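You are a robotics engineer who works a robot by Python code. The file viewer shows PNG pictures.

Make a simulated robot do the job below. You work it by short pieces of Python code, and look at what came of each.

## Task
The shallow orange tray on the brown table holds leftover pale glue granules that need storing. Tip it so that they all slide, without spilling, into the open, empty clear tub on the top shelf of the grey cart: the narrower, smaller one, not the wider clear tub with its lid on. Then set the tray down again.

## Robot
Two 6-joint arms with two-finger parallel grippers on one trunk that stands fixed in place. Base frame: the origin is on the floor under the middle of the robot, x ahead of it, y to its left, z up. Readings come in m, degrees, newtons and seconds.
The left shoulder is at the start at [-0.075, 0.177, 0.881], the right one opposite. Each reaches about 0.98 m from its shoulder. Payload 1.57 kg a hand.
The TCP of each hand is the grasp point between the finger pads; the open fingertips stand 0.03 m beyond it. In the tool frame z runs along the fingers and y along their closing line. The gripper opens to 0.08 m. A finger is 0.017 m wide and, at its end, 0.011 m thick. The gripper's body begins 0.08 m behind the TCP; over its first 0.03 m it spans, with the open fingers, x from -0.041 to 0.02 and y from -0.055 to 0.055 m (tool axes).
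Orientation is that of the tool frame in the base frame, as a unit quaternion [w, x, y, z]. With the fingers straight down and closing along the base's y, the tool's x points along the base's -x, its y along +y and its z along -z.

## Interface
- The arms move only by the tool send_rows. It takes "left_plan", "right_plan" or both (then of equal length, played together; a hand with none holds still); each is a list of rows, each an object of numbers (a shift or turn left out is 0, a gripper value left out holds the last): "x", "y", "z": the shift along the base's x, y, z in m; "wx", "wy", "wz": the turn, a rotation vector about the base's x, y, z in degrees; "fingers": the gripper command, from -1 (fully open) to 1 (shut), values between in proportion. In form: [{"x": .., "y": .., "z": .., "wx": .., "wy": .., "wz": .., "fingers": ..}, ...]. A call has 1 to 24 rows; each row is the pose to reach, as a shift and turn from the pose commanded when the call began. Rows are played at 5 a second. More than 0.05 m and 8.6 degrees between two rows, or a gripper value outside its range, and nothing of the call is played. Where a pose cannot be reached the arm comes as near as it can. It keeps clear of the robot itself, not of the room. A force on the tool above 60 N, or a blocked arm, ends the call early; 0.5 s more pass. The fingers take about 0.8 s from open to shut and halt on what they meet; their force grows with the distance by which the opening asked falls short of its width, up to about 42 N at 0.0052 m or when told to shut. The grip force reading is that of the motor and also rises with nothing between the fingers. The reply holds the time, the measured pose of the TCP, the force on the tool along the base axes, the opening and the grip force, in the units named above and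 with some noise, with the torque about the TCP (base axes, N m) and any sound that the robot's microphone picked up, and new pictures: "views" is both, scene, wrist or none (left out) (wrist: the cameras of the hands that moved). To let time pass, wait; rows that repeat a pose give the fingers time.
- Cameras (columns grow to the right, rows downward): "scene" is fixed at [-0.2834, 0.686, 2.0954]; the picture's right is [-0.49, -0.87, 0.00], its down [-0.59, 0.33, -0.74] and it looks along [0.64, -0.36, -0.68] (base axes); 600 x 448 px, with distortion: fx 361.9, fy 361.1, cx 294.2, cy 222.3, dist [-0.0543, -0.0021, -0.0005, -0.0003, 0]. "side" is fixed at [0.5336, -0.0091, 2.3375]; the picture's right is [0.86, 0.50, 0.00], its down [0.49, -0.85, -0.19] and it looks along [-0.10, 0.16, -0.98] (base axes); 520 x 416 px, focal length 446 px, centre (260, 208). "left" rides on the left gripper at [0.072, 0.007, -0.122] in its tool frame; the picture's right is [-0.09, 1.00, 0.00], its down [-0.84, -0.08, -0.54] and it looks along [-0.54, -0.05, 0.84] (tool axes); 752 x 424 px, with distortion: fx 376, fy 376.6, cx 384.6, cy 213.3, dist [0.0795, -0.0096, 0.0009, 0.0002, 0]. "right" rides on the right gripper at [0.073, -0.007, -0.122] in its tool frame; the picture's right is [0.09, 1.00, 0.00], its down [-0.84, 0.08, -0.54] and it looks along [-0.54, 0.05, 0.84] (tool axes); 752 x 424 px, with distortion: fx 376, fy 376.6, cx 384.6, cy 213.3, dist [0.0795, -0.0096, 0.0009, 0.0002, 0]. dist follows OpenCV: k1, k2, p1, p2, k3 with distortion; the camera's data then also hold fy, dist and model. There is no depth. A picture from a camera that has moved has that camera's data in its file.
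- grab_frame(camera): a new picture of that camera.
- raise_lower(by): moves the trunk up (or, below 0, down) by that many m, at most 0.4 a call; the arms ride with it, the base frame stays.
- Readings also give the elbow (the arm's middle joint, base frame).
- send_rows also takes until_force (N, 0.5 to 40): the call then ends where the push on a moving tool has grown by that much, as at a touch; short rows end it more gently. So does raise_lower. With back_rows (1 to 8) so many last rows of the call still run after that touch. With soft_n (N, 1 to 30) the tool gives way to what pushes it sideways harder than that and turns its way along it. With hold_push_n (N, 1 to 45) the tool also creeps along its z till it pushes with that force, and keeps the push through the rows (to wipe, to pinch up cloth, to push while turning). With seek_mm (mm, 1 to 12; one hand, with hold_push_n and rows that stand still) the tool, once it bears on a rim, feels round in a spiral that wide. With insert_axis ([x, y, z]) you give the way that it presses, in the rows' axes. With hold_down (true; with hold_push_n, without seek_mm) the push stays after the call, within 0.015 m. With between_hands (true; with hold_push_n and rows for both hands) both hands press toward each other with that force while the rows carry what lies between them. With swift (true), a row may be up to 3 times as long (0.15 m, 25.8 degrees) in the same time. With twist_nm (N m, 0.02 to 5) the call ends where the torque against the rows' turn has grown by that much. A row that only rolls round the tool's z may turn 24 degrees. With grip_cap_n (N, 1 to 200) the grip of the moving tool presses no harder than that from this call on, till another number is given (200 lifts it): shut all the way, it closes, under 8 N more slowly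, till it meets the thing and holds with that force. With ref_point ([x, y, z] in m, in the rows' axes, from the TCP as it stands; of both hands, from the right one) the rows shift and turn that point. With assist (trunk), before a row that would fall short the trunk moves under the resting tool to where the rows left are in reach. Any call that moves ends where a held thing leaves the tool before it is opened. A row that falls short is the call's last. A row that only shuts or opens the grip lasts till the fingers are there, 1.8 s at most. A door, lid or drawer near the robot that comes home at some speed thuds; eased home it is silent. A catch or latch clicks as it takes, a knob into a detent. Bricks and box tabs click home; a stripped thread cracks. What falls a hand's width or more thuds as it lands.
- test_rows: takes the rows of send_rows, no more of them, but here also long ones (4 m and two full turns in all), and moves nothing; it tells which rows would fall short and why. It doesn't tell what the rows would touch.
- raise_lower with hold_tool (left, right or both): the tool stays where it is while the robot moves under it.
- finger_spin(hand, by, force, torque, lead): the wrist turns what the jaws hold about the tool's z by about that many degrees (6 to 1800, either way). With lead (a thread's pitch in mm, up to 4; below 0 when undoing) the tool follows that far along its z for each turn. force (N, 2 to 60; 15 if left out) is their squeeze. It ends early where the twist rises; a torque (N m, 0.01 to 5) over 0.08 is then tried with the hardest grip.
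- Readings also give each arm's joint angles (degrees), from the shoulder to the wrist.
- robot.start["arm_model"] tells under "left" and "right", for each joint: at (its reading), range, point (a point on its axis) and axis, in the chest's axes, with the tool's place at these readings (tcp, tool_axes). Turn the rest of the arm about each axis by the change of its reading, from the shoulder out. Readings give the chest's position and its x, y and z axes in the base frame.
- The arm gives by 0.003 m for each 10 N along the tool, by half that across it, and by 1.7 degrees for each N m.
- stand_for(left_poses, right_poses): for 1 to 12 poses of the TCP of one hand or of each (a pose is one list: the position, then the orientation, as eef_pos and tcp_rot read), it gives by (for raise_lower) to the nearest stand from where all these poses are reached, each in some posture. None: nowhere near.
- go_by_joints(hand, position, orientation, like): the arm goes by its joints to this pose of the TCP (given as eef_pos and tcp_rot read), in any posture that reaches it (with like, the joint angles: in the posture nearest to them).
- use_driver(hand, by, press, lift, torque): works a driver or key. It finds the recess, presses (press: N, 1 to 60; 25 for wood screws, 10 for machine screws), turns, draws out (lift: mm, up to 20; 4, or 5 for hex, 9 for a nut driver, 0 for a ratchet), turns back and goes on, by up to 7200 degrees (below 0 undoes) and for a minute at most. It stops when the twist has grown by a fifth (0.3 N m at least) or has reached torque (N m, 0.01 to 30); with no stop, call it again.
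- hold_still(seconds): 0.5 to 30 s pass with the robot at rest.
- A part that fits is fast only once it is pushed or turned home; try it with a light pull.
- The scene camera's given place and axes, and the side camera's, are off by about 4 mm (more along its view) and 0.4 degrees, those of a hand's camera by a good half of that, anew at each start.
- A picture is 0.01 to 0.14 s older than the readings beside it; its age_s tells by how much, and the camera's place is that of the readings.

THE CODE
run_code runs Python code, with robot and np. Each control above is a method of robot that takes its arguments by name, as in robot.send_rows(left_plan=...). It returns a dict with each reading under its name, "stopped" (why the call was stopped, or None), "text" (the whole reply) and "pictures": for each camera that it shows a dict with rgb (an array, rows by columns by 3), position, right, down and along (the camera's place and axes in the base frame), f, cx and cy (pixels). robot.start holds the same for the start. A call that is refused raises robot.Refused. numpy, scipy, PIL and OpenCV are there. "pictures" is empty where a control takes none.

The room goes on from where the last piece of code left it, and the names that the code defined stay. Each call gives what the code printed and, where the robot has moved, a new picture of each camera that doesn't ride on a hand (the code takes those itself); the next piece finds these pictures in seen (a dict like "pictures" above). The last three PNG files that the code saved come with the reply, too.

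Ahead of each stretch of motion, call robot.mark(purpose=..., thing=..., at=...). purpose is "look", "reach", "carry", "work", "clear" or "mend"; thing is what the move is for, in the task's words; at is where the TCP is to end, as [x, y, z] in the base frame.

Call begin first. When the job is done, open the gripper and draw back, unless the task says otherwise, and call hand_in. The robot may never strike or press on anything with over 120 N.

Request:
begin()

```text
The code runs in /workdir/runs/start0.
time_s: 0.0
left_eef_pos: [0.0385, 0.5161, 1.1829]
left_tcp_rot: [0.0, 0.0, 1.0, -0.001]
left_force: [0.9, -0.2, -0.3]
left_wrist_torque: [0.0, -0.03, 0.01]
left_opening: 0.0801
left_grasp_force: 0.0
left_joint angles: [88.3, -2.2, 0.0, 53.1, 11.1, 89.6, -88.4]
left_elbow: [-0.0078, 0.1657, 1.2205]
right_eef_pos: [0.3818, -0.1769, 1.1819]
right_tcp_rot: [0.0, 0.001, 1.0, 0.0]
right_force: [-0.4, 0.2, -0.6]
right_wrist_torque: [-0.03, -0.02, 0.04]
right_opening: 0.08
right_grasp_force: 0.2
right_joint angles: [0.0, 11.1, 0.0, 34.4, 0.0, 78.8, 0.0]
right_elbow: [0.0551, -0.1755, 1.2001]
trunk travel left (down, up): [-0.162, 0.165]
chest position: [-0.1044, 0.0008, 0.8882]
chest axes: [[0.981, 0.0, -0.1938], [0.0, 1.0, 0.0], [0.1938, 0.0, 0.981]]
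at 0 s; pictures: scene, side
```

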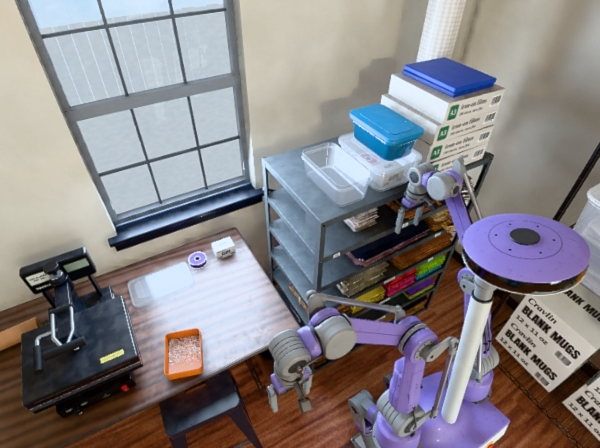

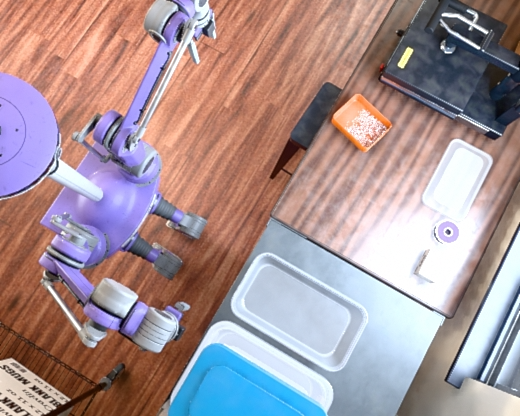

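```python
import numpy as np, cv2, json
from PIL import Image
s=robot.start
print(s.keys())
print(s['text'])
print(json.dumps(s['arm_model'],default=str))
for k,p in s['pictures'].items():
    print(k,{a:b for a,b in p.items() if a!='rgb'})
P=s['pictures']
def crop(p,box,sc,name):
    im=Image.fromarray(p['rgb']).crop(box); im=im.resize((im.width*sc,im.height*sc),Image.BICUBIC); im.save(name)
crop(P['scene'],(120,280,280,400),7,'a.png')
crop(P['side'],(300,70,420,180),8,'b.png')
crop(P['scene'],(260,90,440,240),6,'c.png')
```

```text
dict_keys(['stopped', 'text', 'time_s', 'left_eef_pos', 'left_tcp_rot', 'left_force', 'left_wrist_torque', 'left_opening', 'left_grasp_force', 'left_joint angles', 'left_elbow', 'right_eef_pos', 'right_tcp_rot', 'right_force', 'right_wrist_torque', 'right_opening', 'right_grasp_force', 'right_joint angles', 'right_elbow', 'trunk travel left (down, up)', 'chest position', 'chest axes', 'pictures', 'arm_model'])
time_s: 0.0
left_eef_pos: [0.0385, 0.5161, 1.1829]
left_tcp_rot: [0.0, 0.0, 1.0, -0.001]
left_force: [0.9, -0.2, -0.3]
left_wrist_torque: [0.0, -0.03, 0.01]
left_opening: 0.0801
left_grasp_force: 0.0
left_joint angles: [88.3, -2.2, 0.0, 53.1, 11.1, 89.6, -88.4]
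left_elbow: [-0.0078, 0.1657, 1.2205]
right_eef_pos: [0.3818, -0.1769, 1.1819]
right_tcp_rot: [0.0, 0.001, 1.0, 0.0]
right_force: [-0.4, 0.2, -0.6]
right_wrist_torque: [-0.03, -0.02, 0.04]
right_opening: 0.08
right_grasp_force: 0.2
right_joint angles: [0.0, 11.1, 0.0, 34.4, 0.0, 78.8, 0.0]
right_elbow: [0.0551, -0.1755, 1.2001]
trunk travel left (down, up): [-0.162, 0.165]
chest position: [-0.1044, 0.0008, 0.8882]
chest axes: [[0.981, 0.0, -0.1938], [0.0, 1.0, 0.0], [0.1938, 0.0, 0.981]]
{"left": {"at": [88.35, -2.25, 0.0, 53.06, 11.12, 89.65, -88.37], "range": [[-129.0, 129.0], [-52.0, 84.0], [0.0, 0.0], [28.0, 167.0], [-164.0, 164.0], [-115.0, 115.0], [-172.0, 172.0]], "point": [[0.03, 0.1766, -0.1619], [0.03, 0.1766, 0.0], [0.0299, 0.1725, 0.1029], [0.0296, 0.1631, 0.3429], [0.0369, 0.4162, 0.5333], [0.0398, 0.5162, 0.5333], [0.0524, 0.5162, 0.4696]], "axis": [[0.0, 0.0, 1.0], [0.0, 0.0, 0.0], [0.0, 0.0, 0.0], [0.0, 0.0, 0.0], [-0.0289, -0.9996, 0.0], [-0.9808, 0.0283, -0.1929], [-0.193, -0.0005, 0.9812]], "slides": [false, false, false, false, false, false, false], "tcp": [0.0823, 0.5163, 0.3175], "tool_axes": [[-0.9812, -0.0001, -0.193], [-0.0002, 1.0, 0.0005], [0.193, 0.0005, -0.9812]]}, "right": {"at": [0.0, 11.06, 0.0, 34.44, -0.01, 78.8, 0.01], "range": [[-129.0, 129.0], [-52.0, 84.0], [0.0, 0.0], [28.0, 167.0], [-164.0, 164.0], [-115.0, 115.0], [-172.0, 172.0]], "point": [[0.03, -0.1766, -0.1619], [0.03, -0.1766, 0.0], [0.0497, -0.1766, 0.101], [0.0958, -0.1766, 0.3368], [0.275, -0.1766, 0.5981], [0.375, -0.1766, 0.5981], [0.3876, -0.1766, 0.5343]], "axis": [[0.0, 0.0, -1.0], [0.0, 0.0, 0.0], [0.0, 0.0, 0.0], [0.0, 0.0, 0.0], [1.0, 0.0, 0.0], [0.0, 1.0, -0.0001], [0.1942, -0.0001, -0.981]], "slides": [false, false, false, false, false, false, false], "tcp": [0.4177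, -0.1766, 0.3823], "tool_axes": [[-0.981, 0.0001, -0.1942], [0.0002, 1.0, -0.0001], [0.1942, -0.0001, -0.981]]}}
scene {'position': array([-0.2834,  0.686 ,  2.0954]), 'right': array([-0.4944, -0.8692,  0.    ]), 'down': array([-0.5869,  0.3338, -0.7377]), 'along': array([ 0.6412, -0.3647, -0.6752]), 'f': 361.9, 'cx': 294.2, 'cy': 222.3, 'fy': 361.1, 'dist': array([-0.0543, -0.0021, -0.0005, -0.0003,  0.    ]), 'model': 'radial', 'age_s': 0.028}
right {'position': array([ 0.3057, -0.1827,  1.3016]), 'right': array([-0.0923,  0.9958, -0.0023]), 'down': array([0.8372, 0.0789, 0.5411]), 'along': array([ 0.5391,  0.048 , -0.841 ]), 'f': 376.0, 'cx': 384.6, 'cy': 213.3, 'fy': 376.6, 'dist': array([ 0.0795, -0.0096,  0.0009,  0.0002,  0.    ]), 'model': 'radial', 'age_s': 0.045}
left {'position': array([-0.0341,  0.5241,  1.303 ]), 'right': array([0.0931, 0.9957, 0.0021]), 'down': array([ 0.838 , -0.0795,  0.5398]), 'along': array([ 0.5376, -0.0485, -0.8417]), 'f': 376.0, 'cx': 384.6, 'cy': 213.3, 'fy': 376.6, 'dist': array([ 0.0795, -0.0096,  0.0009,  0.0002,  0.    ]), 'model': 'radial', 'age_s': 0.021}
side {'position': array([ 0.5336, -0.0091,  2.3375]), 'right': array([0.8644, 0.5029, 0.    ]), 'down': array([ 0.4938, -0.8488, -0.189 ]), 'along': array([-0.095 ,  0.1634, -0.982 ]), 'f': 445.8, 'cx': 260.0, 'cy': 208.0, 'age_s': 0.014}
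at 0 s; pictures: a.png, b.png, c.png
```

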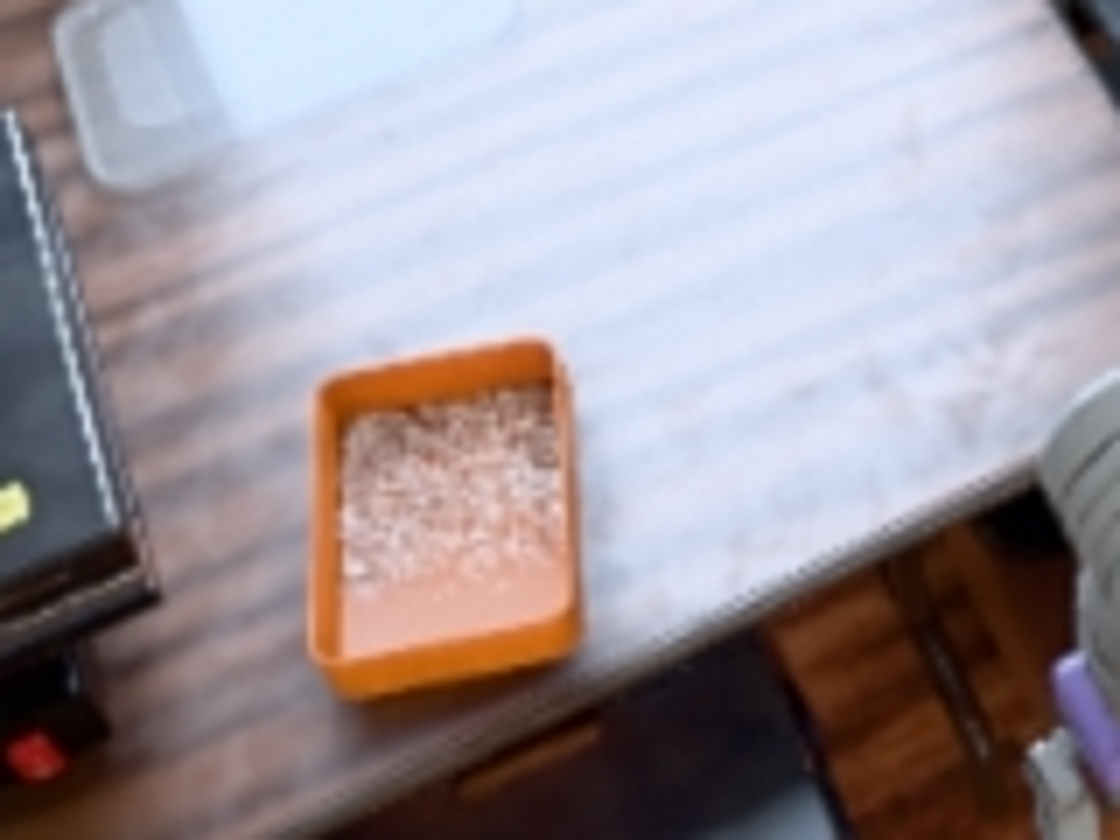

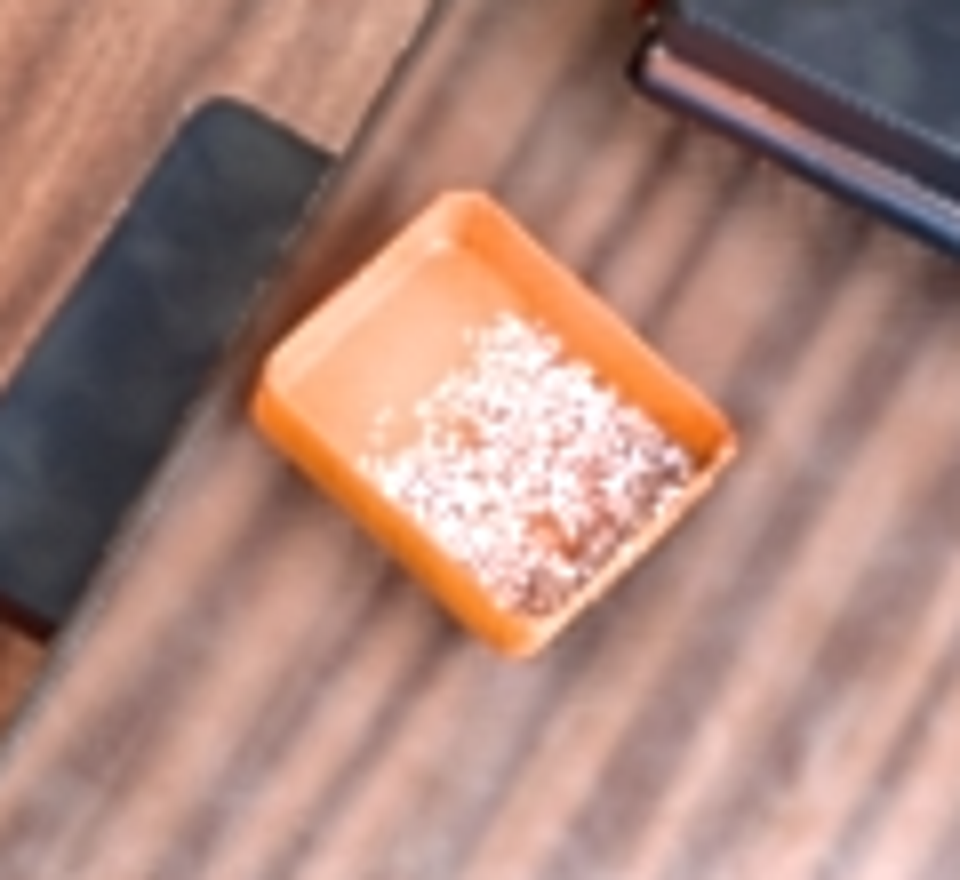

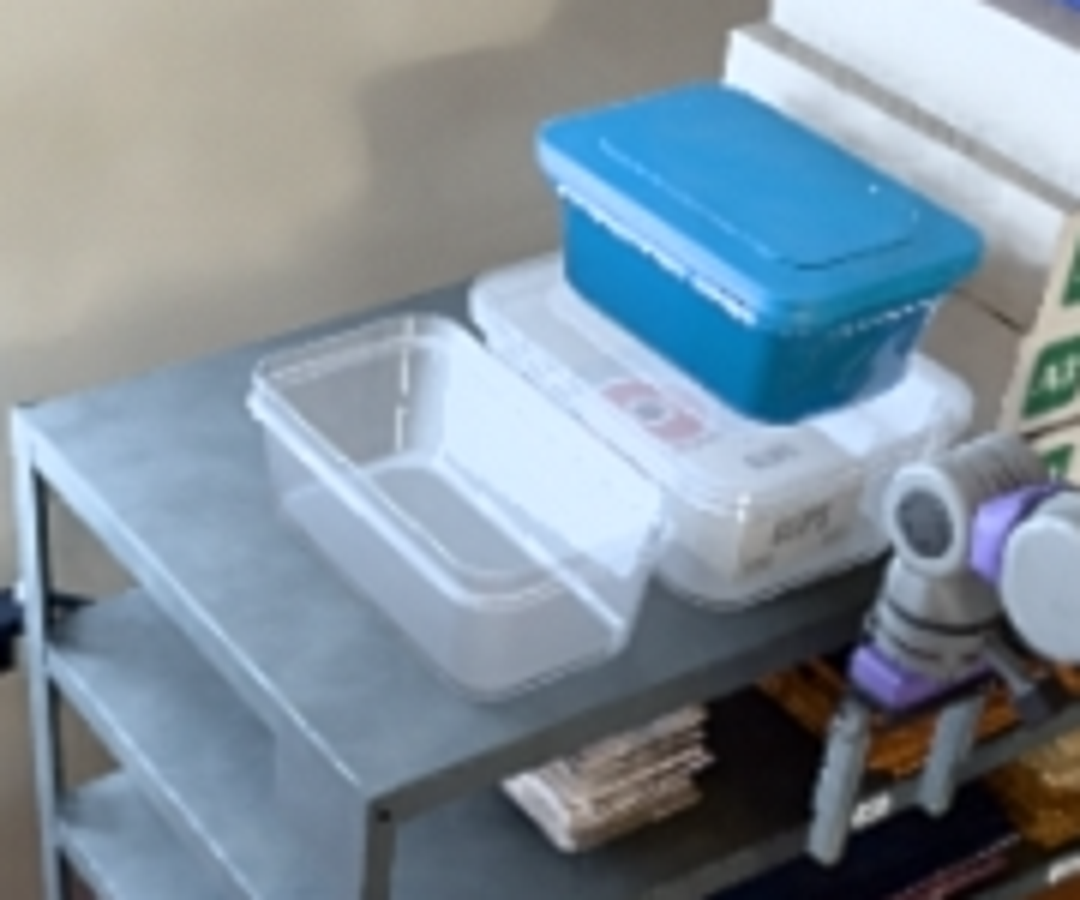

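```python
Image.fromarray(P['left']['rgb']).save('a.png')
Image.fromarray(P['right']['rgb']).save('b.png')
crop(P['side'],(190,200,460,416),4,'c.png')
```

```text
at 0 s; pictures: a.png, b.png, c.png
```

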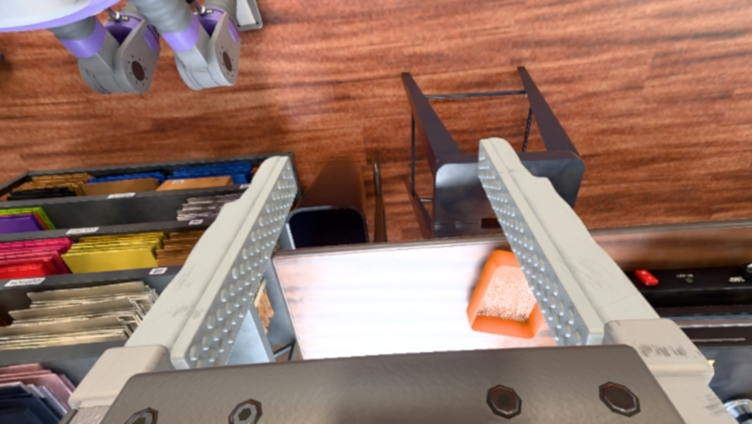

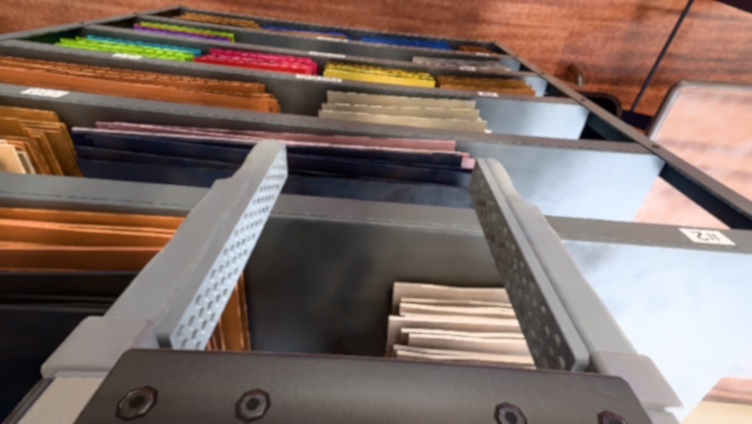

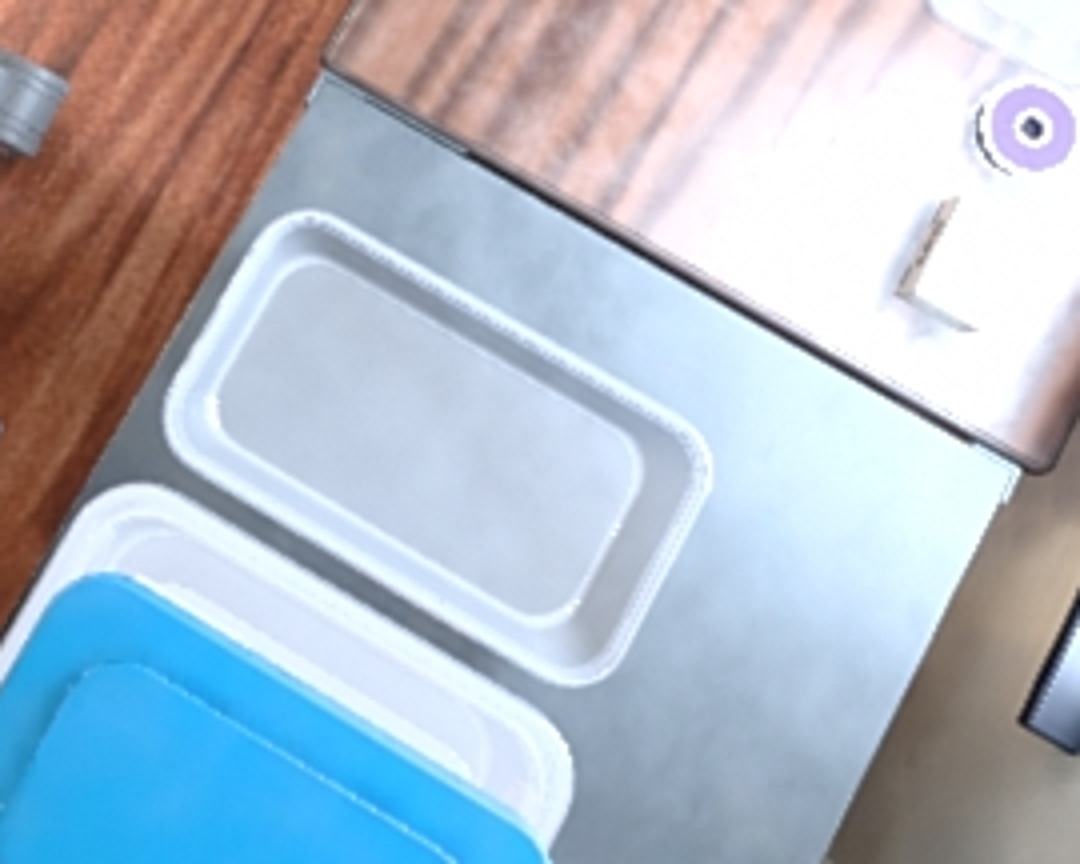

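```python
from scipy.spatial.transform import Rotation as R
from scipy.optimize import least_squares
np.set_printoptions(precision=4,suppress=True)
def KD(p):
    K=np.array([[p['f'],0,p['cx']],[0,p.get('fy',p['f']),p['cy']],[0,0,1.]]); D=np.array(p.get('dist',np.zeros(5)),float); return K,D
def ray(p,u,v):
    K,D=KD(p); x,y=cv2.undistortPoints(np.array([[[u,v]]],float),K,D)[0,0]
    d=x*p['right']+y*p['down']+p['along']; return d/np.linalg.norm(d)
def proj(p,X):
    X=np.atleast_2d(X).astype(float); K,D=KD(p)
    M=np.array([p['right'],p['down'],p['along']]); c=(X-p['position'])@M.T
    return cv2.projectPoints(c,np.zeros(3),np.zeros(3),K,D)[0][:,0]
def tri(*obs):
    A=np.zeros((3,3));b=np.zeros(3)
    for p,u,v in obs:
        d=ray(p,u,v);M=np.eye(3)-np.outer(d,d);A+=M;b+=M@p['position']
    X=np.linalg.solve(A,b)
    return X,[np.round(proj(p,X)[0]-[u,v],1) for p,u,v in obs]
def onz(p,u,v,z):
    d=ray(p,u,v); return p['position']+d*(z-p['position'][2])/d[2]
sc,sd,lf,rt=P['scene'],P['side'],P['left'],P['right']
A=lambda x,y:(sc,120+x/7-.5,280+y/7-.5)
B=lambda x,y:(sd,300+x/8-.5,70+y/8-.5)
print('tray rim')
print(tri(A(312,668),B(468,182)))
print(tri(A(578,615),B(258,378)))
print(tri(A(555,332),B(528,648)))
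print(tri(A(315,380),B(742,440)))
C=lambda x,y:(sc,260+x/6-.5,90+y/6-.5)
Dd=lambda x,y:(sd,190+x/4-.5,200+y/4-.5)
print('cart')
print(tri(C(368,800),Dd(325,68)))
print(tri(C(15,408),Dd(1020,468)))
print('tub rim')
print(tri(C(470,592),Dd(298,215)))
print(tri(C(258,368),Dd(708,450)))
print(tri(C(435,315),Dd(590,685)))
print(tri(C(668,520),Dd(168,440)))
print('table corner', tri((sc,236,227),Dd(1050,478)))
crop(P['left'],(440,220,580,360),7,'a.png')
crop(P['scene'],(0,200,320,448),4,'b.png')
crop(P['side'],(260,0,520,340),3,'c.png')
```

```text
tray rim
(array([0.4767, 0.8172, 0.7736]), [array([-0.6, -0.2]), array([-0.6,  0.3])])
(array([0.4374, 0.682 , 0.7721]), [array([-0.8, -0.2]), array([-0.7,  0.4])])
(array([0.6089, 0.6321, 0.7721]), [array([0.2, 0.1]), array([ 0.2, -0.1])])
(array([0.6465, 0.7677, 0.7749]), [array([-0.4, -0.1]), array([-0.4,  0.2])])
cart
(array([0.4611, 0.162 , 1.2642]), [array([-0.9, -0.2]), array([-1.2,  0.5])])
(array([0.9289, 0.1586, 1.2671]), [array([-1.1, -0.4]), array([-2. ,  0.8])])
tub rim
(array([0.4973, 0.0715, 1.3534]), [array([0.1, 0. ]), array([ 0.1, -0. ])])
(array([0.7452, 0.0687, 1.3686]), [array([-1. , -0.2]), array([-1.6,  0.6])])
(array([ 0.7474, -0.0674,  1.367 ]), [array([-1.1, -0.2]), array([-1.9,  0.7])])
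(array([ 0.4969, -0.069 ,  1.3546]), [array([-0.2,  0. ]), array([-0.2,  0.1])])
table corner (array([1.1567, 0.249 , 0.7201]), [array([-1.5, -0.5]), array([-2.4,  0.9])])
at 0 s; pictures: a.png, b.png, c.png
```

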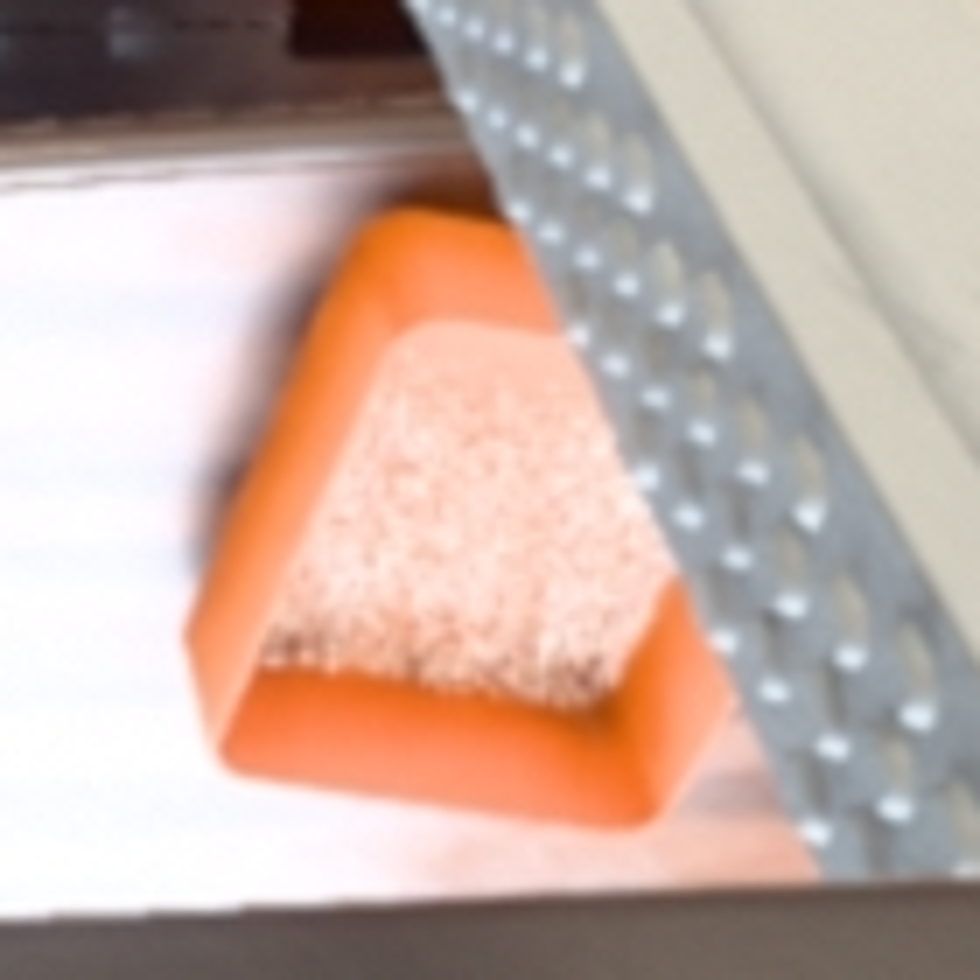

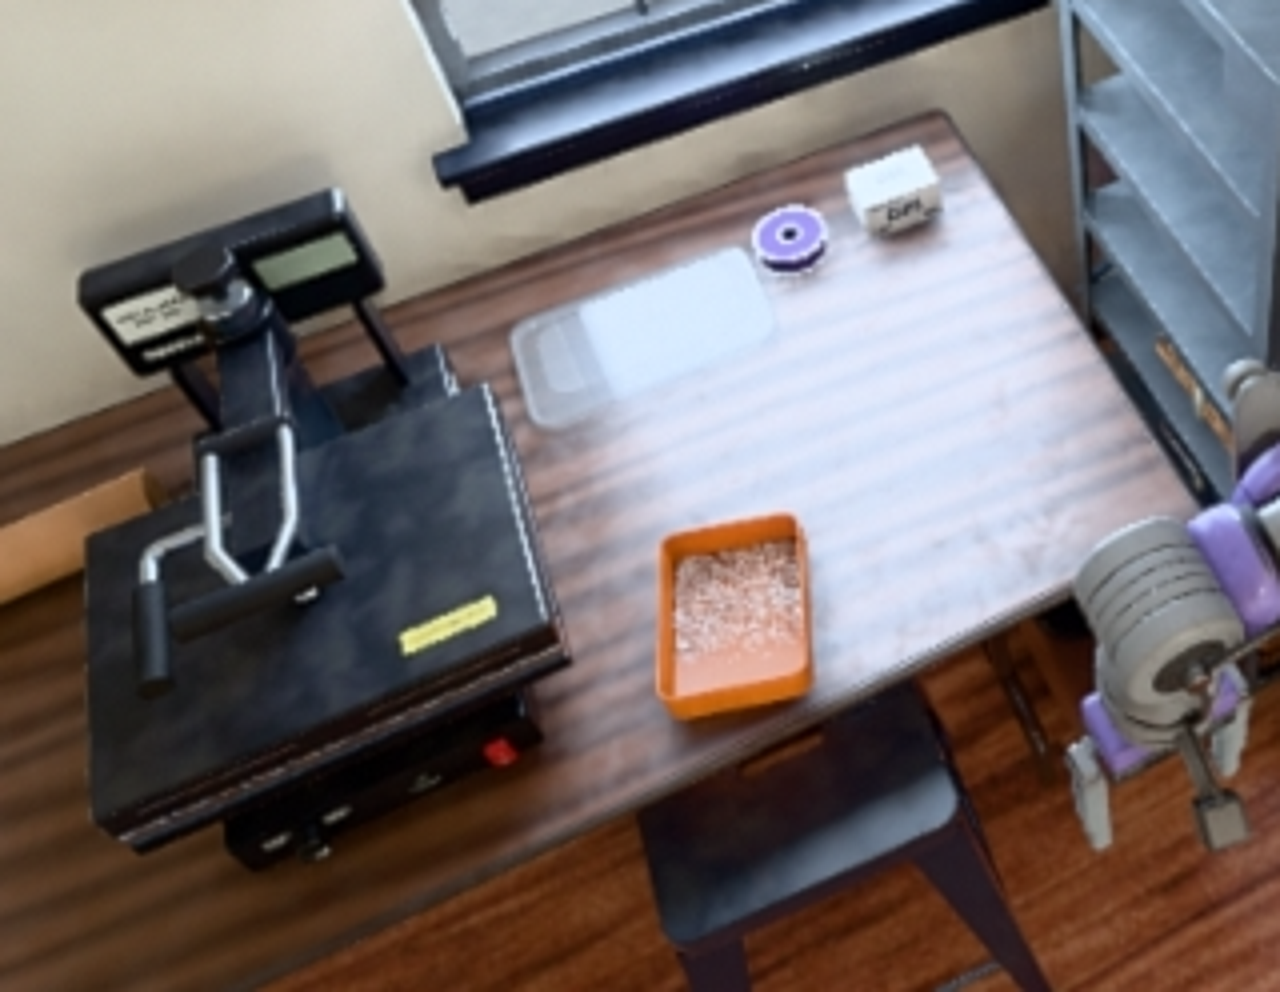

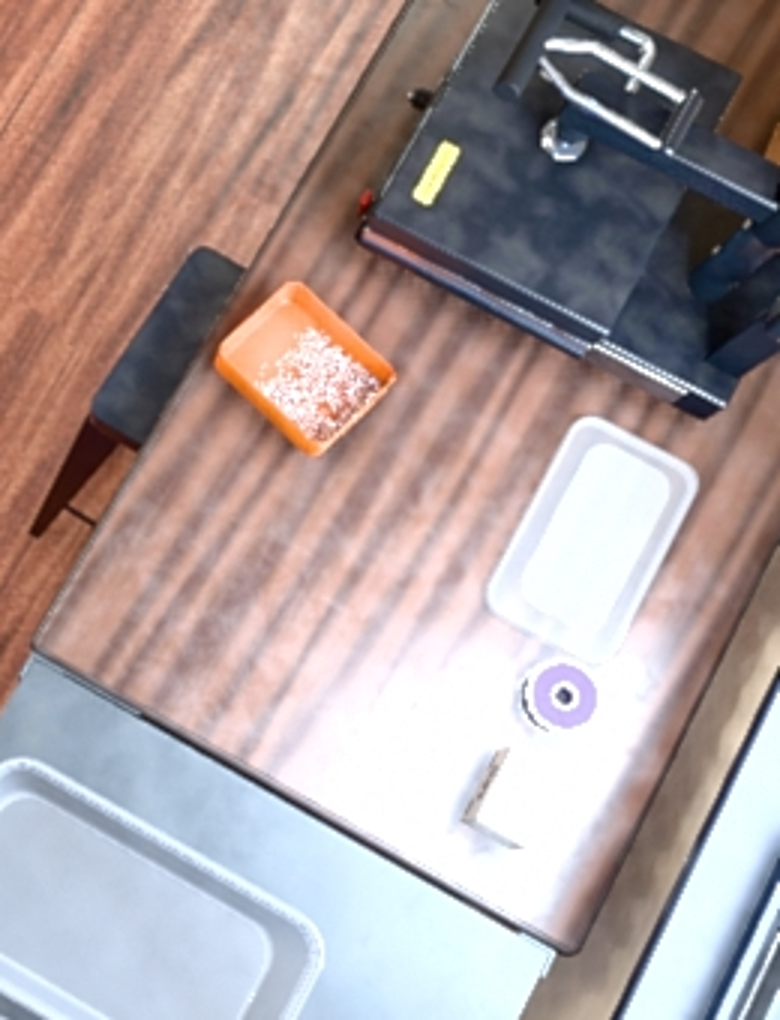

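```python
def avg(cam,n=8):
    fr=[robot.grab_frame(camera=cam) for _ in range(n)]
    p=dict(fr[0]['pictures'][cam]); p['rgb']=np.mean([f['pictures'][cam]['rgb'].astype(float) for f in fr],0).round().astype(np.uint8); return p
sc,sd,lf=avg('scene'),avg('side'),avg('left')
sc0,sd0,lf0=sc,sd,lf
def rrect(cx,cy,yaw,L,W,r,z,n=8):
    pts=[]
    for k,(sx,sy) in enumerate([(1,1),(-1,1),(-1,-1),(1,-1)]):
        for a in np.linspace(k*90,k*90+90,n):
            pts.append([sx*(L/2-r)+r*np.cos(np.radians(a)),sy*(W/2-r)+r*np.sin(np.radians(a)),0])
    return R.from_euler('z',yaw,degrees=True).apply(pts)+[cx,cy,z]
def over(p,box,s,polys,name=None):
    im=Image.fromarray(p['rgb']).crop(box); im=np.array(im.resize((im.width*s,im.height*s),Image.BICUBIC))
    cols=[(0,255,0),(0,0,255),(255,0,0),(255,0,255),(0,200,200),(0,0,0)]
    for i,X in enumerate(polys):
        q=(proj(p,X)-box[:2]+.5)*s
        cv2.polylines(im,[np.round(q*16).astype(np.int32)],True,cols[i%6],1,cv2.LINE_AA,4)
    if name: Image.fromarray(im).save(name)
    return im
A=lambda x,y:(sc,120+x/7-.5,280+y/7-.5)
print('blue',tri(C(775,300),Dd(105,578)))
for q in [(540,135),(775,300),(980,235),(715,88)]: print(onz(*C(*q),1.49))
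print('lidded',tri(C(715,500),Dd(125,487)),tri(C(472,290),Dd(568,745)))
tr=[rrect(.5424,.7248,-16.2,.186,.146,.014,.773),rrect(.5424,.7248,-16.2,.186,.146,.014,.72)]
ims=[over(sc,(150,315,220,390),8,tr),over(sd,(325,85,400,160),8,tr),over(lf,(455,240,555,340),6,tr)]
Image.fromarray(np.hstack(ims)).save('a.png')
tb=[rrect(.622,.0,-0.3,.272,.158,.03,1.361),rrect(.622,0,-.3,.24,.125,.025,1.266)]
over(sc,(280,95,440,220),7,tb,'b.png');over(sd,(190,230,390,416),5,tb,'c.png');
```

```text
blue (array([ 0.5074, -0.1307,  1.4787]), [array([-0.6,  0. ]), array([-1. ,  0.3])])
[ 0.7229 -0.1252  1.49  ]
[ 0.4919 -0.1174  1.49  ]
[ 0.4921 -0.2745  1.49  ]
[ 0.7239 -0.2668  1.49  ]
lidded (array([ 0.4909, -0.0999,  1.362 ]), [array([0.2, 0. ]), array([ 0.4, -0.1])]) (array([ 0.7496, -0.0981,  1.3759]), [array([-1. , -0.2]), array([-1.9,  0.7])])
at 0 s; pictures: a.png, b.png, c.png
```

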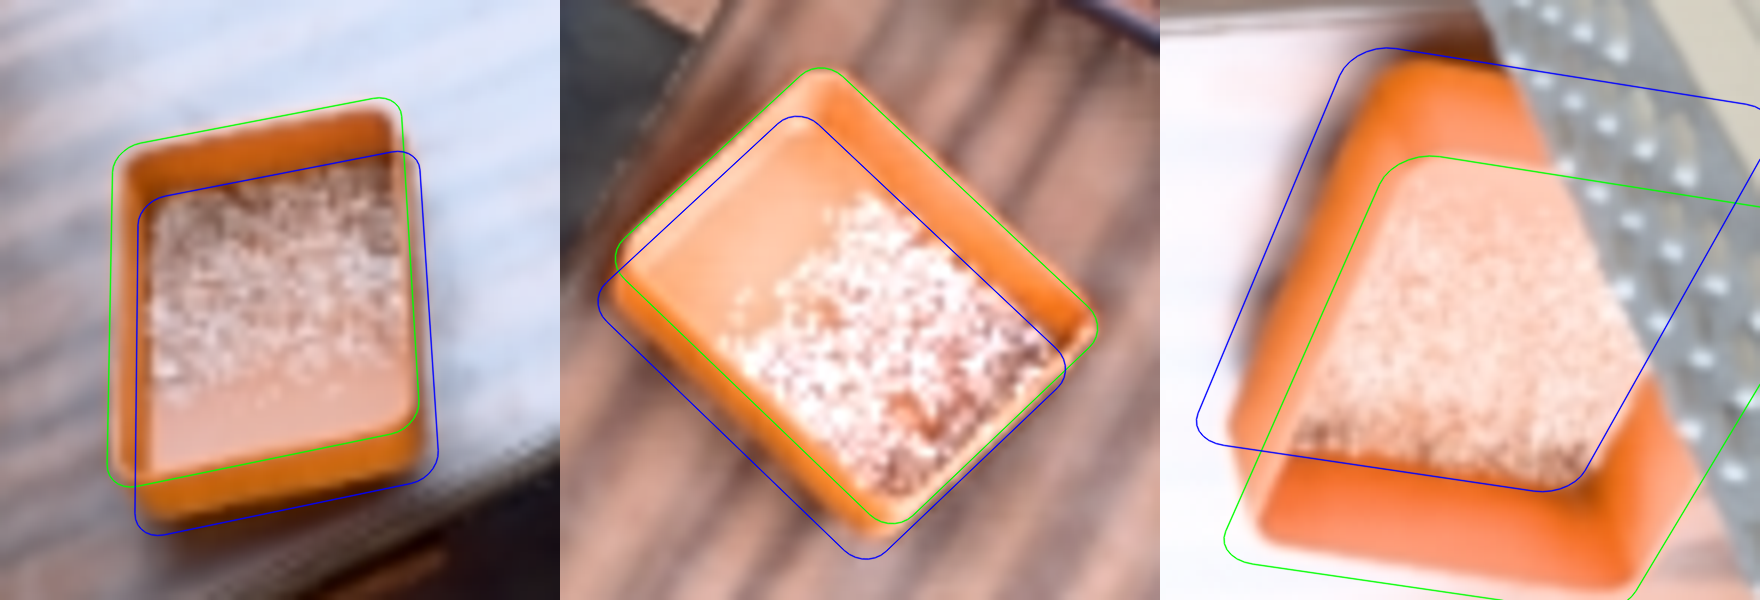

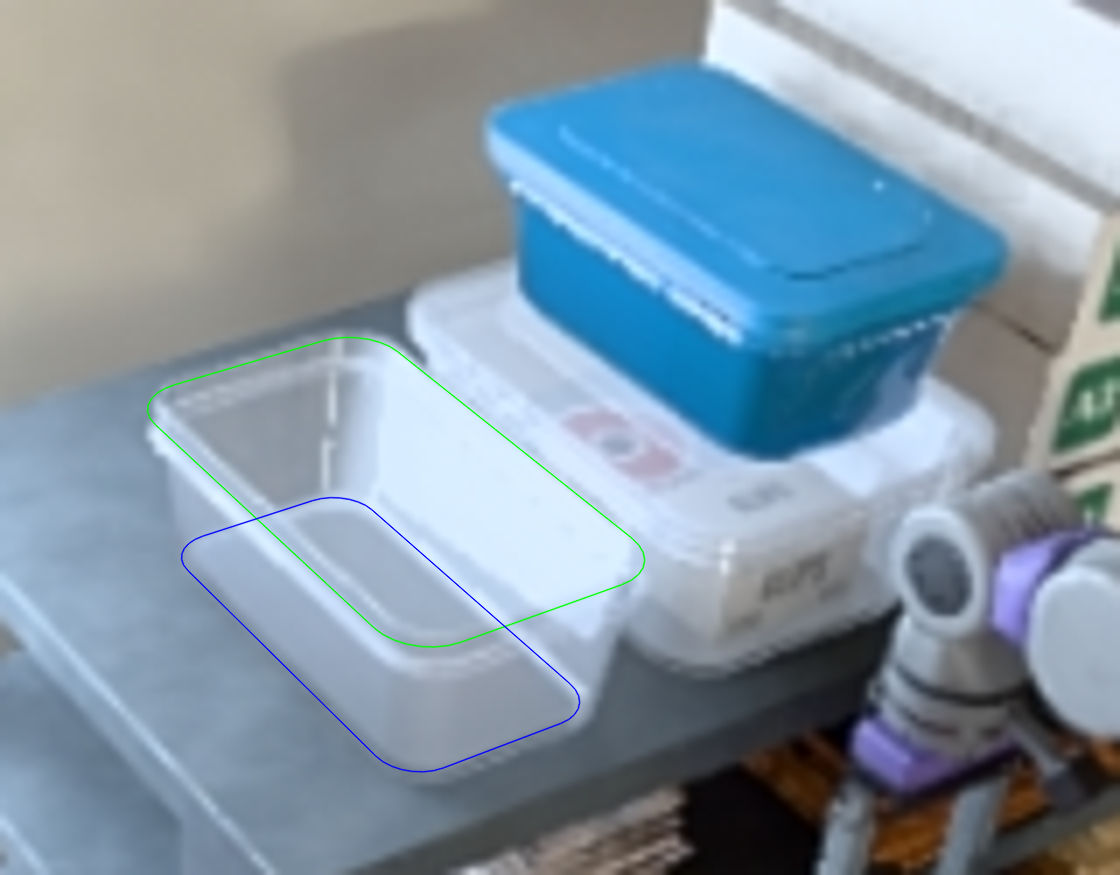

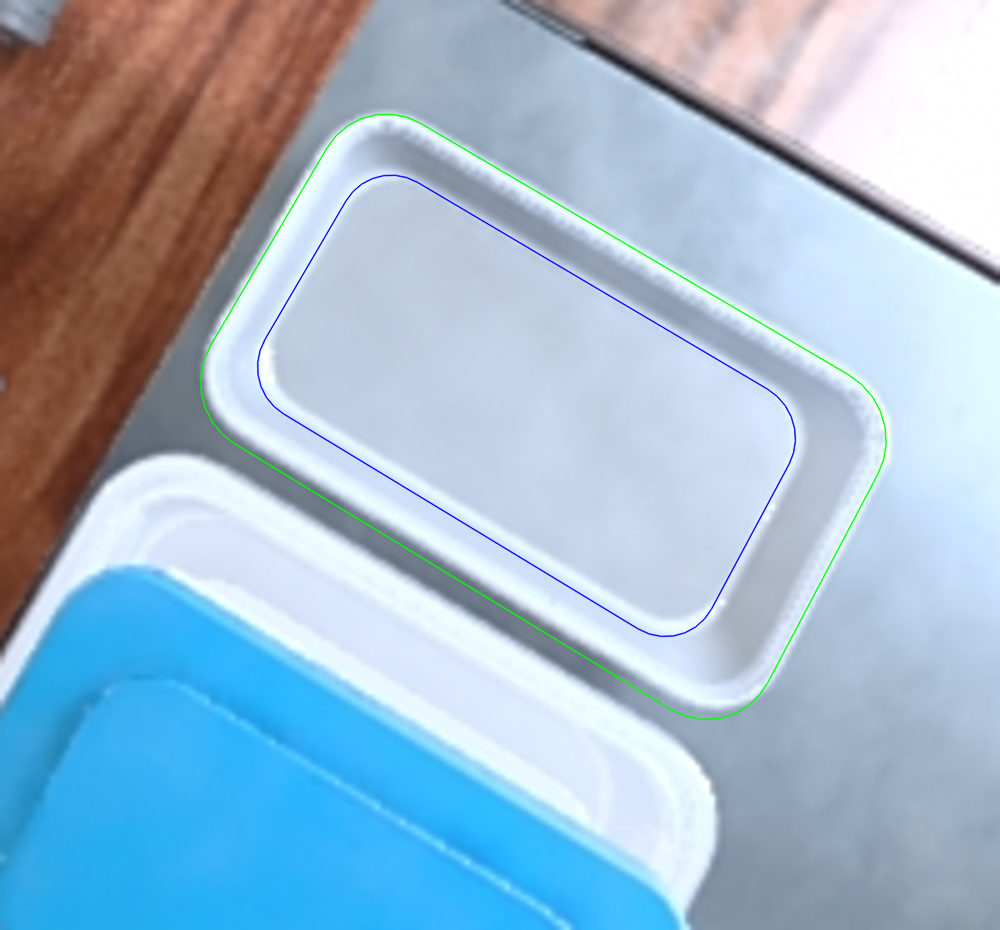

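```python
def sil(p,box,s=6,excl=None,th=None):
    im=np.array(Image.fromarray(p['rgb']).crop(box).resize(((box[2]-box[0])*s,(box[3]-box[1])*s),Image.BICUBIC)).astype(float)
    f=im[...,0]-im[...,2]
    m=(f>th).astype(np.uint8)
    c=max(cv2.findContours(m,cv2.RETR_EXTERNAL,cv2.CHAIN_APPROX_NONE)[0],key=cv2.contourArea)[:,0]
    q=(c[::8]+.5)/s-.5+box[:2]
    if excl: q=q[[not excl(*x) for x in q]]
    return q
obs=[(sc,sil(sc,(150,315,220,390),th=62)),(sd,sil(sd,(325,85,400,160),th=100)),
     (lf,sil(lf,(455,240,555,340),th=85,excl=lambda u,v:(u>508+(v-252)*0.47) or v<253))]
def traypts(x):
    cx,cy,yaw,L,W,t,z,H,r=x[:9]
    return rrect(cx,cy,yaw,L,W,r,z),rrect(cx,cy,yaw,L-2*t,W-2*t,max(r-t,.003),z-H)
def hulld(q,pts):
    from scipy.spatial import ConvexHull
    e=ConvexHull(q).equations
    return (pts@e[:,:2].T+e[:,2]).max(1)
def res(x):
    X=np.vstack(traypts(x)); out=[]
    for i,(p,q) in enumerate(obs):
        o=x[9+2*i:11+2*i]
        out+=[hulld(proj(p,X)+o,q)/1.0,o/(1.8 if i<2 else 1.3)]
    return np.concatenate(out)
x0=[.5424,.7248,-16.2,.18,.14,.004,.773,.05,.014]+[0]*6
fit=least_squares(res,x0,loss='soft_l1',x_scale=[.01,.01,1,.01,.01,.01,.01,.01,.01]+[1]*6); print(fit.x,np.std(fit.fun))
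tr=traypts(fit.x)
ims=[over(sc,(150,315,220,390),8,tr),over(sd,(325,85,400,160),8,tr),over(lf,(455,240,555,340),6,tr)]
Image.fromarray(np.hstack(ims)).save('a.png')
def q2R(q): return R.from_quat([q[1],q[2],q[3],q[0]])
def R2q(r): q=r.as_quat(); return [q[3],q[0],q[1],q[2]]
def toolR(head,tilt): # tilt from straight down, camera underneath
    return R.from_euler('z',head,degrees=True)*R.from_euler('y',180-tilt,degrees=True)
for tilt in (25,35,45,55):
    print(tilt,robot.stand_for(left_poses=[[0.457,0.75,0.76]+R2q(toolR(74,tilt))])['text'])
```

```text
[  0.6018   0.7524 -13.1741   0.2041   0.1429  -0.0044   0.6881   0.0027
  -0.0014   6.822    1.5052  -7.5716  -2.9333   1.8923   6.3589] 7.168099712245264
25 by: 0.1
35 by: 0.1
45 by: 0.1
55 by: 0.0
at 0 s; pictures: scene, side, a.png
```

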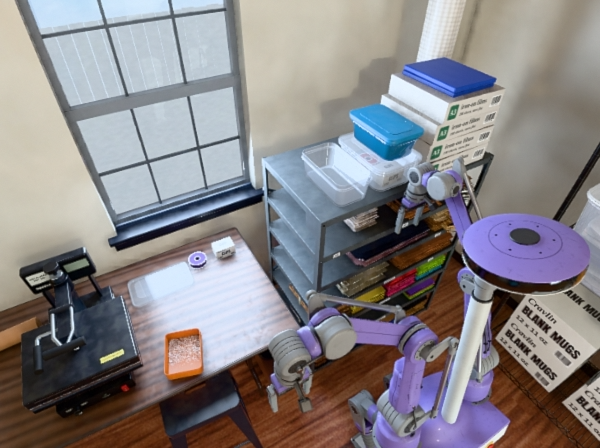

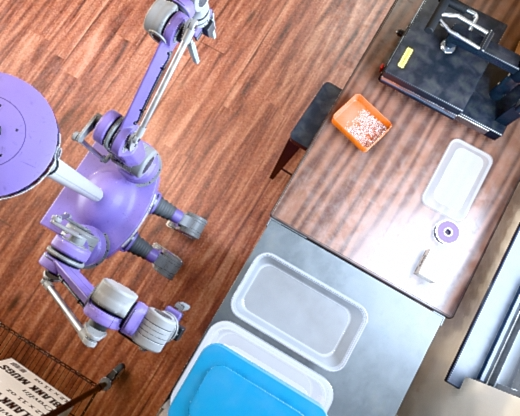

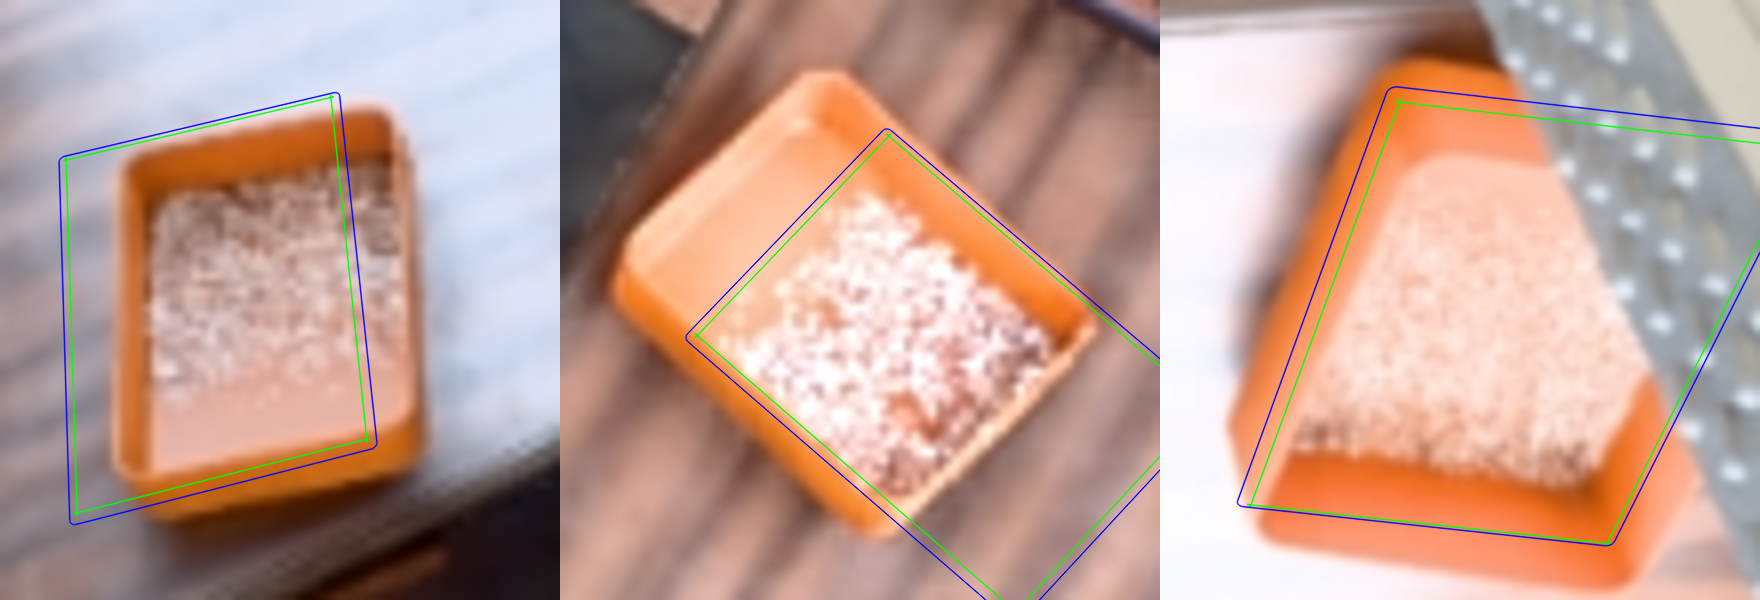

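```python
def cv(pts,box,s,ox): return np.array([[(x-ox)/s-.5+box[0],y/s-.5+box[1]] for x,y in pts])
o1=cv([(160,144),(250,126),(350,107),(385,106),(135,153),(118,185),(115,300),(113,440),(122,485),(155,519),(250,503),(380,476),(418,460),(421,400),(416,280),(410,170),(402,135)],(150,315),8,0)
o2=cv([(660,200),(720,141),(780,83),(820,69),(870,96),(960,183),(1070,292),(1097,324),(1060,374),(980,456),(915,518),(880,538),(830,514),(740,428),(640,330),(611,290),(622,245)],(325,85),8,560)
o3=cv([(1360,105),(1310,215),(1250,355),(1229,425),(1243,480),(1262,535),(1300,547),(1450,568),(1590,587),(1630,583),(1670,520)],(455,240),6,1160)
rim=[cv([(180,470),(280,450),(370,431),(411,330),(405,230)],(150,315),8,0),cv([(700,328),(800,428)],(325,85),8,560),cv([(1460,157),(1530,166),(1380,205),(1330,330),(1280,455)],(455,240),6,1160)]
obs=[(sc,o1),(sd,o2),(lf,o3)]
def res(x):
    T=traypts(x);X=np.vstack(T); out=[]
    for i,(p,q) in enumerate(obs):
        o=x[9+2*i:11+2*i]
        out+=[hulld(proj(p,X)+o,q)/.5,hulld(proj(p,T[0])+o,rim[i])/.7,o/(1.8 if i<2 else 1.3)]
    return np.concatenate(out)
fit=least_squares(res,x0,x_scale=[.01,.01,1,.01,.01,.01,.01,.01,.01]+[1]*6); print(fit.x,np.std(fit.fun))
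tr=traypts(fit.x)
ims=[over(sc,(150,315,220,390),8,tr),over(sd,(325,85,400,160),8,tr),over(lf,(455,240,555,340),6,tr)]
Image.fromarray(np.hstack(ims)).save('a.png')
def row(p0,R0,p,Rr,f=None):
    d=np.array(p)-p0; w=(Rr*R0.inv()).as_rotvec(degrees=True)
    r=dict(x=float(d[0]),y=float(d[1]),z=float(d[2]),wx=float(w[0]),wy=float(w[1]),wz=float(w[2]))
    if f is not None: r['fingers']=float(f)
    return r
pc=np.array(s['left_eef_pos']);Rc=q2R(s['left_tcp_rot'])
for tilt in (25,35,45,55):
    print(tilt,robot.test_rows(left_plan=[row(pc,Rc,[0.457,0.75,0.76],toolR(74,tilt))])['text'])
```

```text
[  0.5545   0.7323 -15.863    0.1843   0.1422  -0.0005   0.7574   0.0443
   0.0164   1.7343  -0.315   -2.5479  -2.3848   1.1488  -0.6983] 0.7723092941199923
25 every row is in reach
35 every row is in reach
45 every row is in reach
55 every row is in reach
at 0 s; pictures: scene, side, a.png
```

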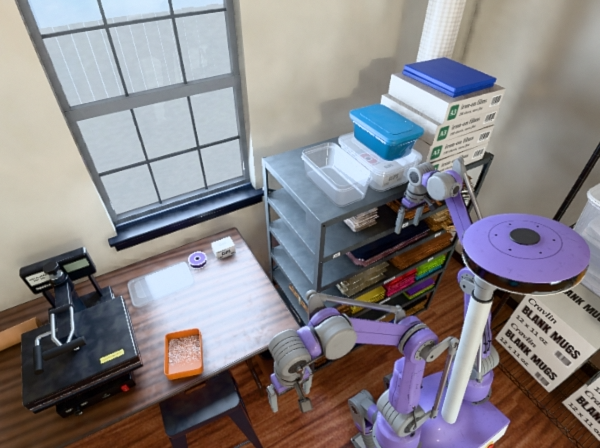

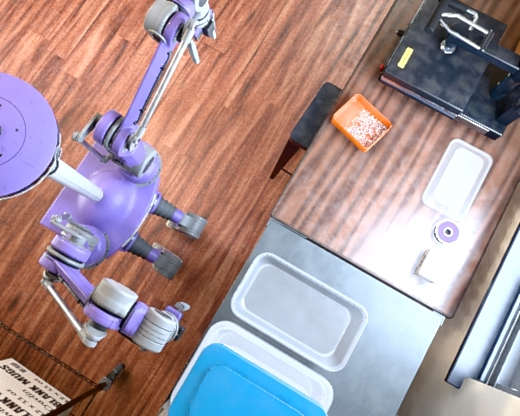

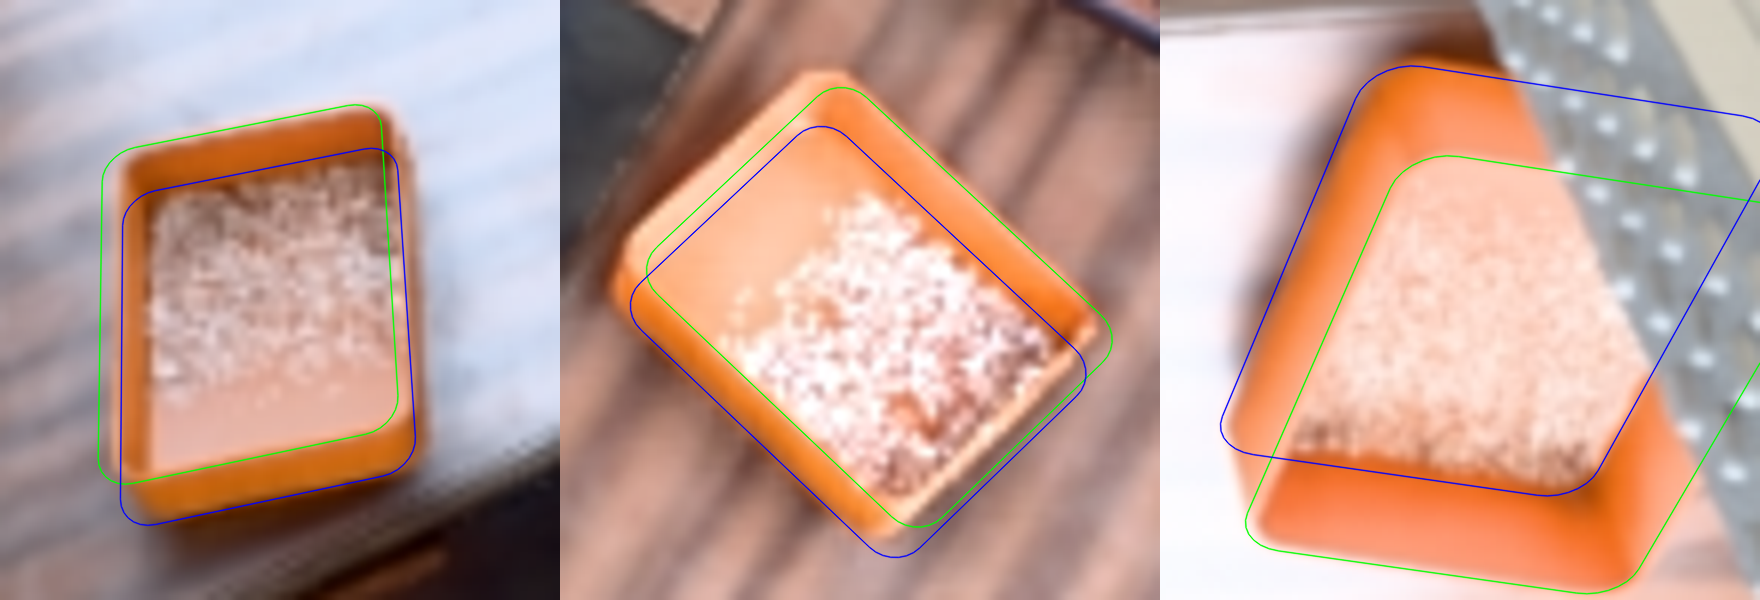

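```python
import time
t=time.time()
for x in (0.25,0.35,0.45,0.55):
    lo,hi=1.3,1.8;by=None
    for _ in range(6):
        m=(lo+hi)/2
        r=robot.stand_for(left_poses=[list(np.array([x,0.177,m])+toolR(0,60).apply([0,0,.22]))+R2q(toolR(0,60))])
        if r.get('by') is None: hi=m
        else: lo=m;by=r['by']
    print(x,lo,by,time.time()-t)
for z in (1.45,1.5,1.55,1.6,1.65):
    print(z,robot.test_rows(left_plan=[row(pc,Rc,np.array([.4,0.177,z])+toolR(0,60).apply([0,0,.22]),toolR(0,60))])['text'])
```

```text
0.25 1.5578125 0.1 0.3975222110748291
0.35 1.534375 0.1 0.801018238067627
0.45 1.4796875 0.1 1.183713436126709
0.55 1.3625 0.1 1.569615364074707
1.45 left hand would fall short: row 1 (row 1: joint 3 at its end (1 is at the shoulder); short by 0.251 m and 22.0 degrees; the last pose is in reach with the trunk moved by 0.05 m; with assist the robot looks for a place from which the rows are in reach)
1.5 left hand would fall short: row 1 (row 1: joint 3 at its end (1 is at the shoulder); short by 0.391 m and 34.0 degrees; the last pose is in reach with the trunk moved by 0.1 m; with assist the robot looks for a place from which the rows are in reach)
1.55 left hand would fall short: row 1 (row 1: joint 3 at its end (1 is at the shoulder); short by 0.467 m and 41.0 degrees; the last pose is in reach with the trunk moved by 0.15 m; with assist the robot looks for a place from which the rows are in reach)
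1.6 left hand would fall short: row 1 (row 1: joint 3 at its end (1 is at the shoulder); short by 0.521 m and 44.0 degrees; no clear posture reaches the last pose from here; with assist the robot looks for a place from which the rows are in reach)
1.65 left hand would fall short: row 1 (row 1: joint 3 at its end (1 is at the shoulder); short by 0.567 m and 46.0 degrees; no clear posture reaches the last pose from here; with assist the robot looks for a place from which the rows are in reach)
at 0 s; pictures: scene, side
```

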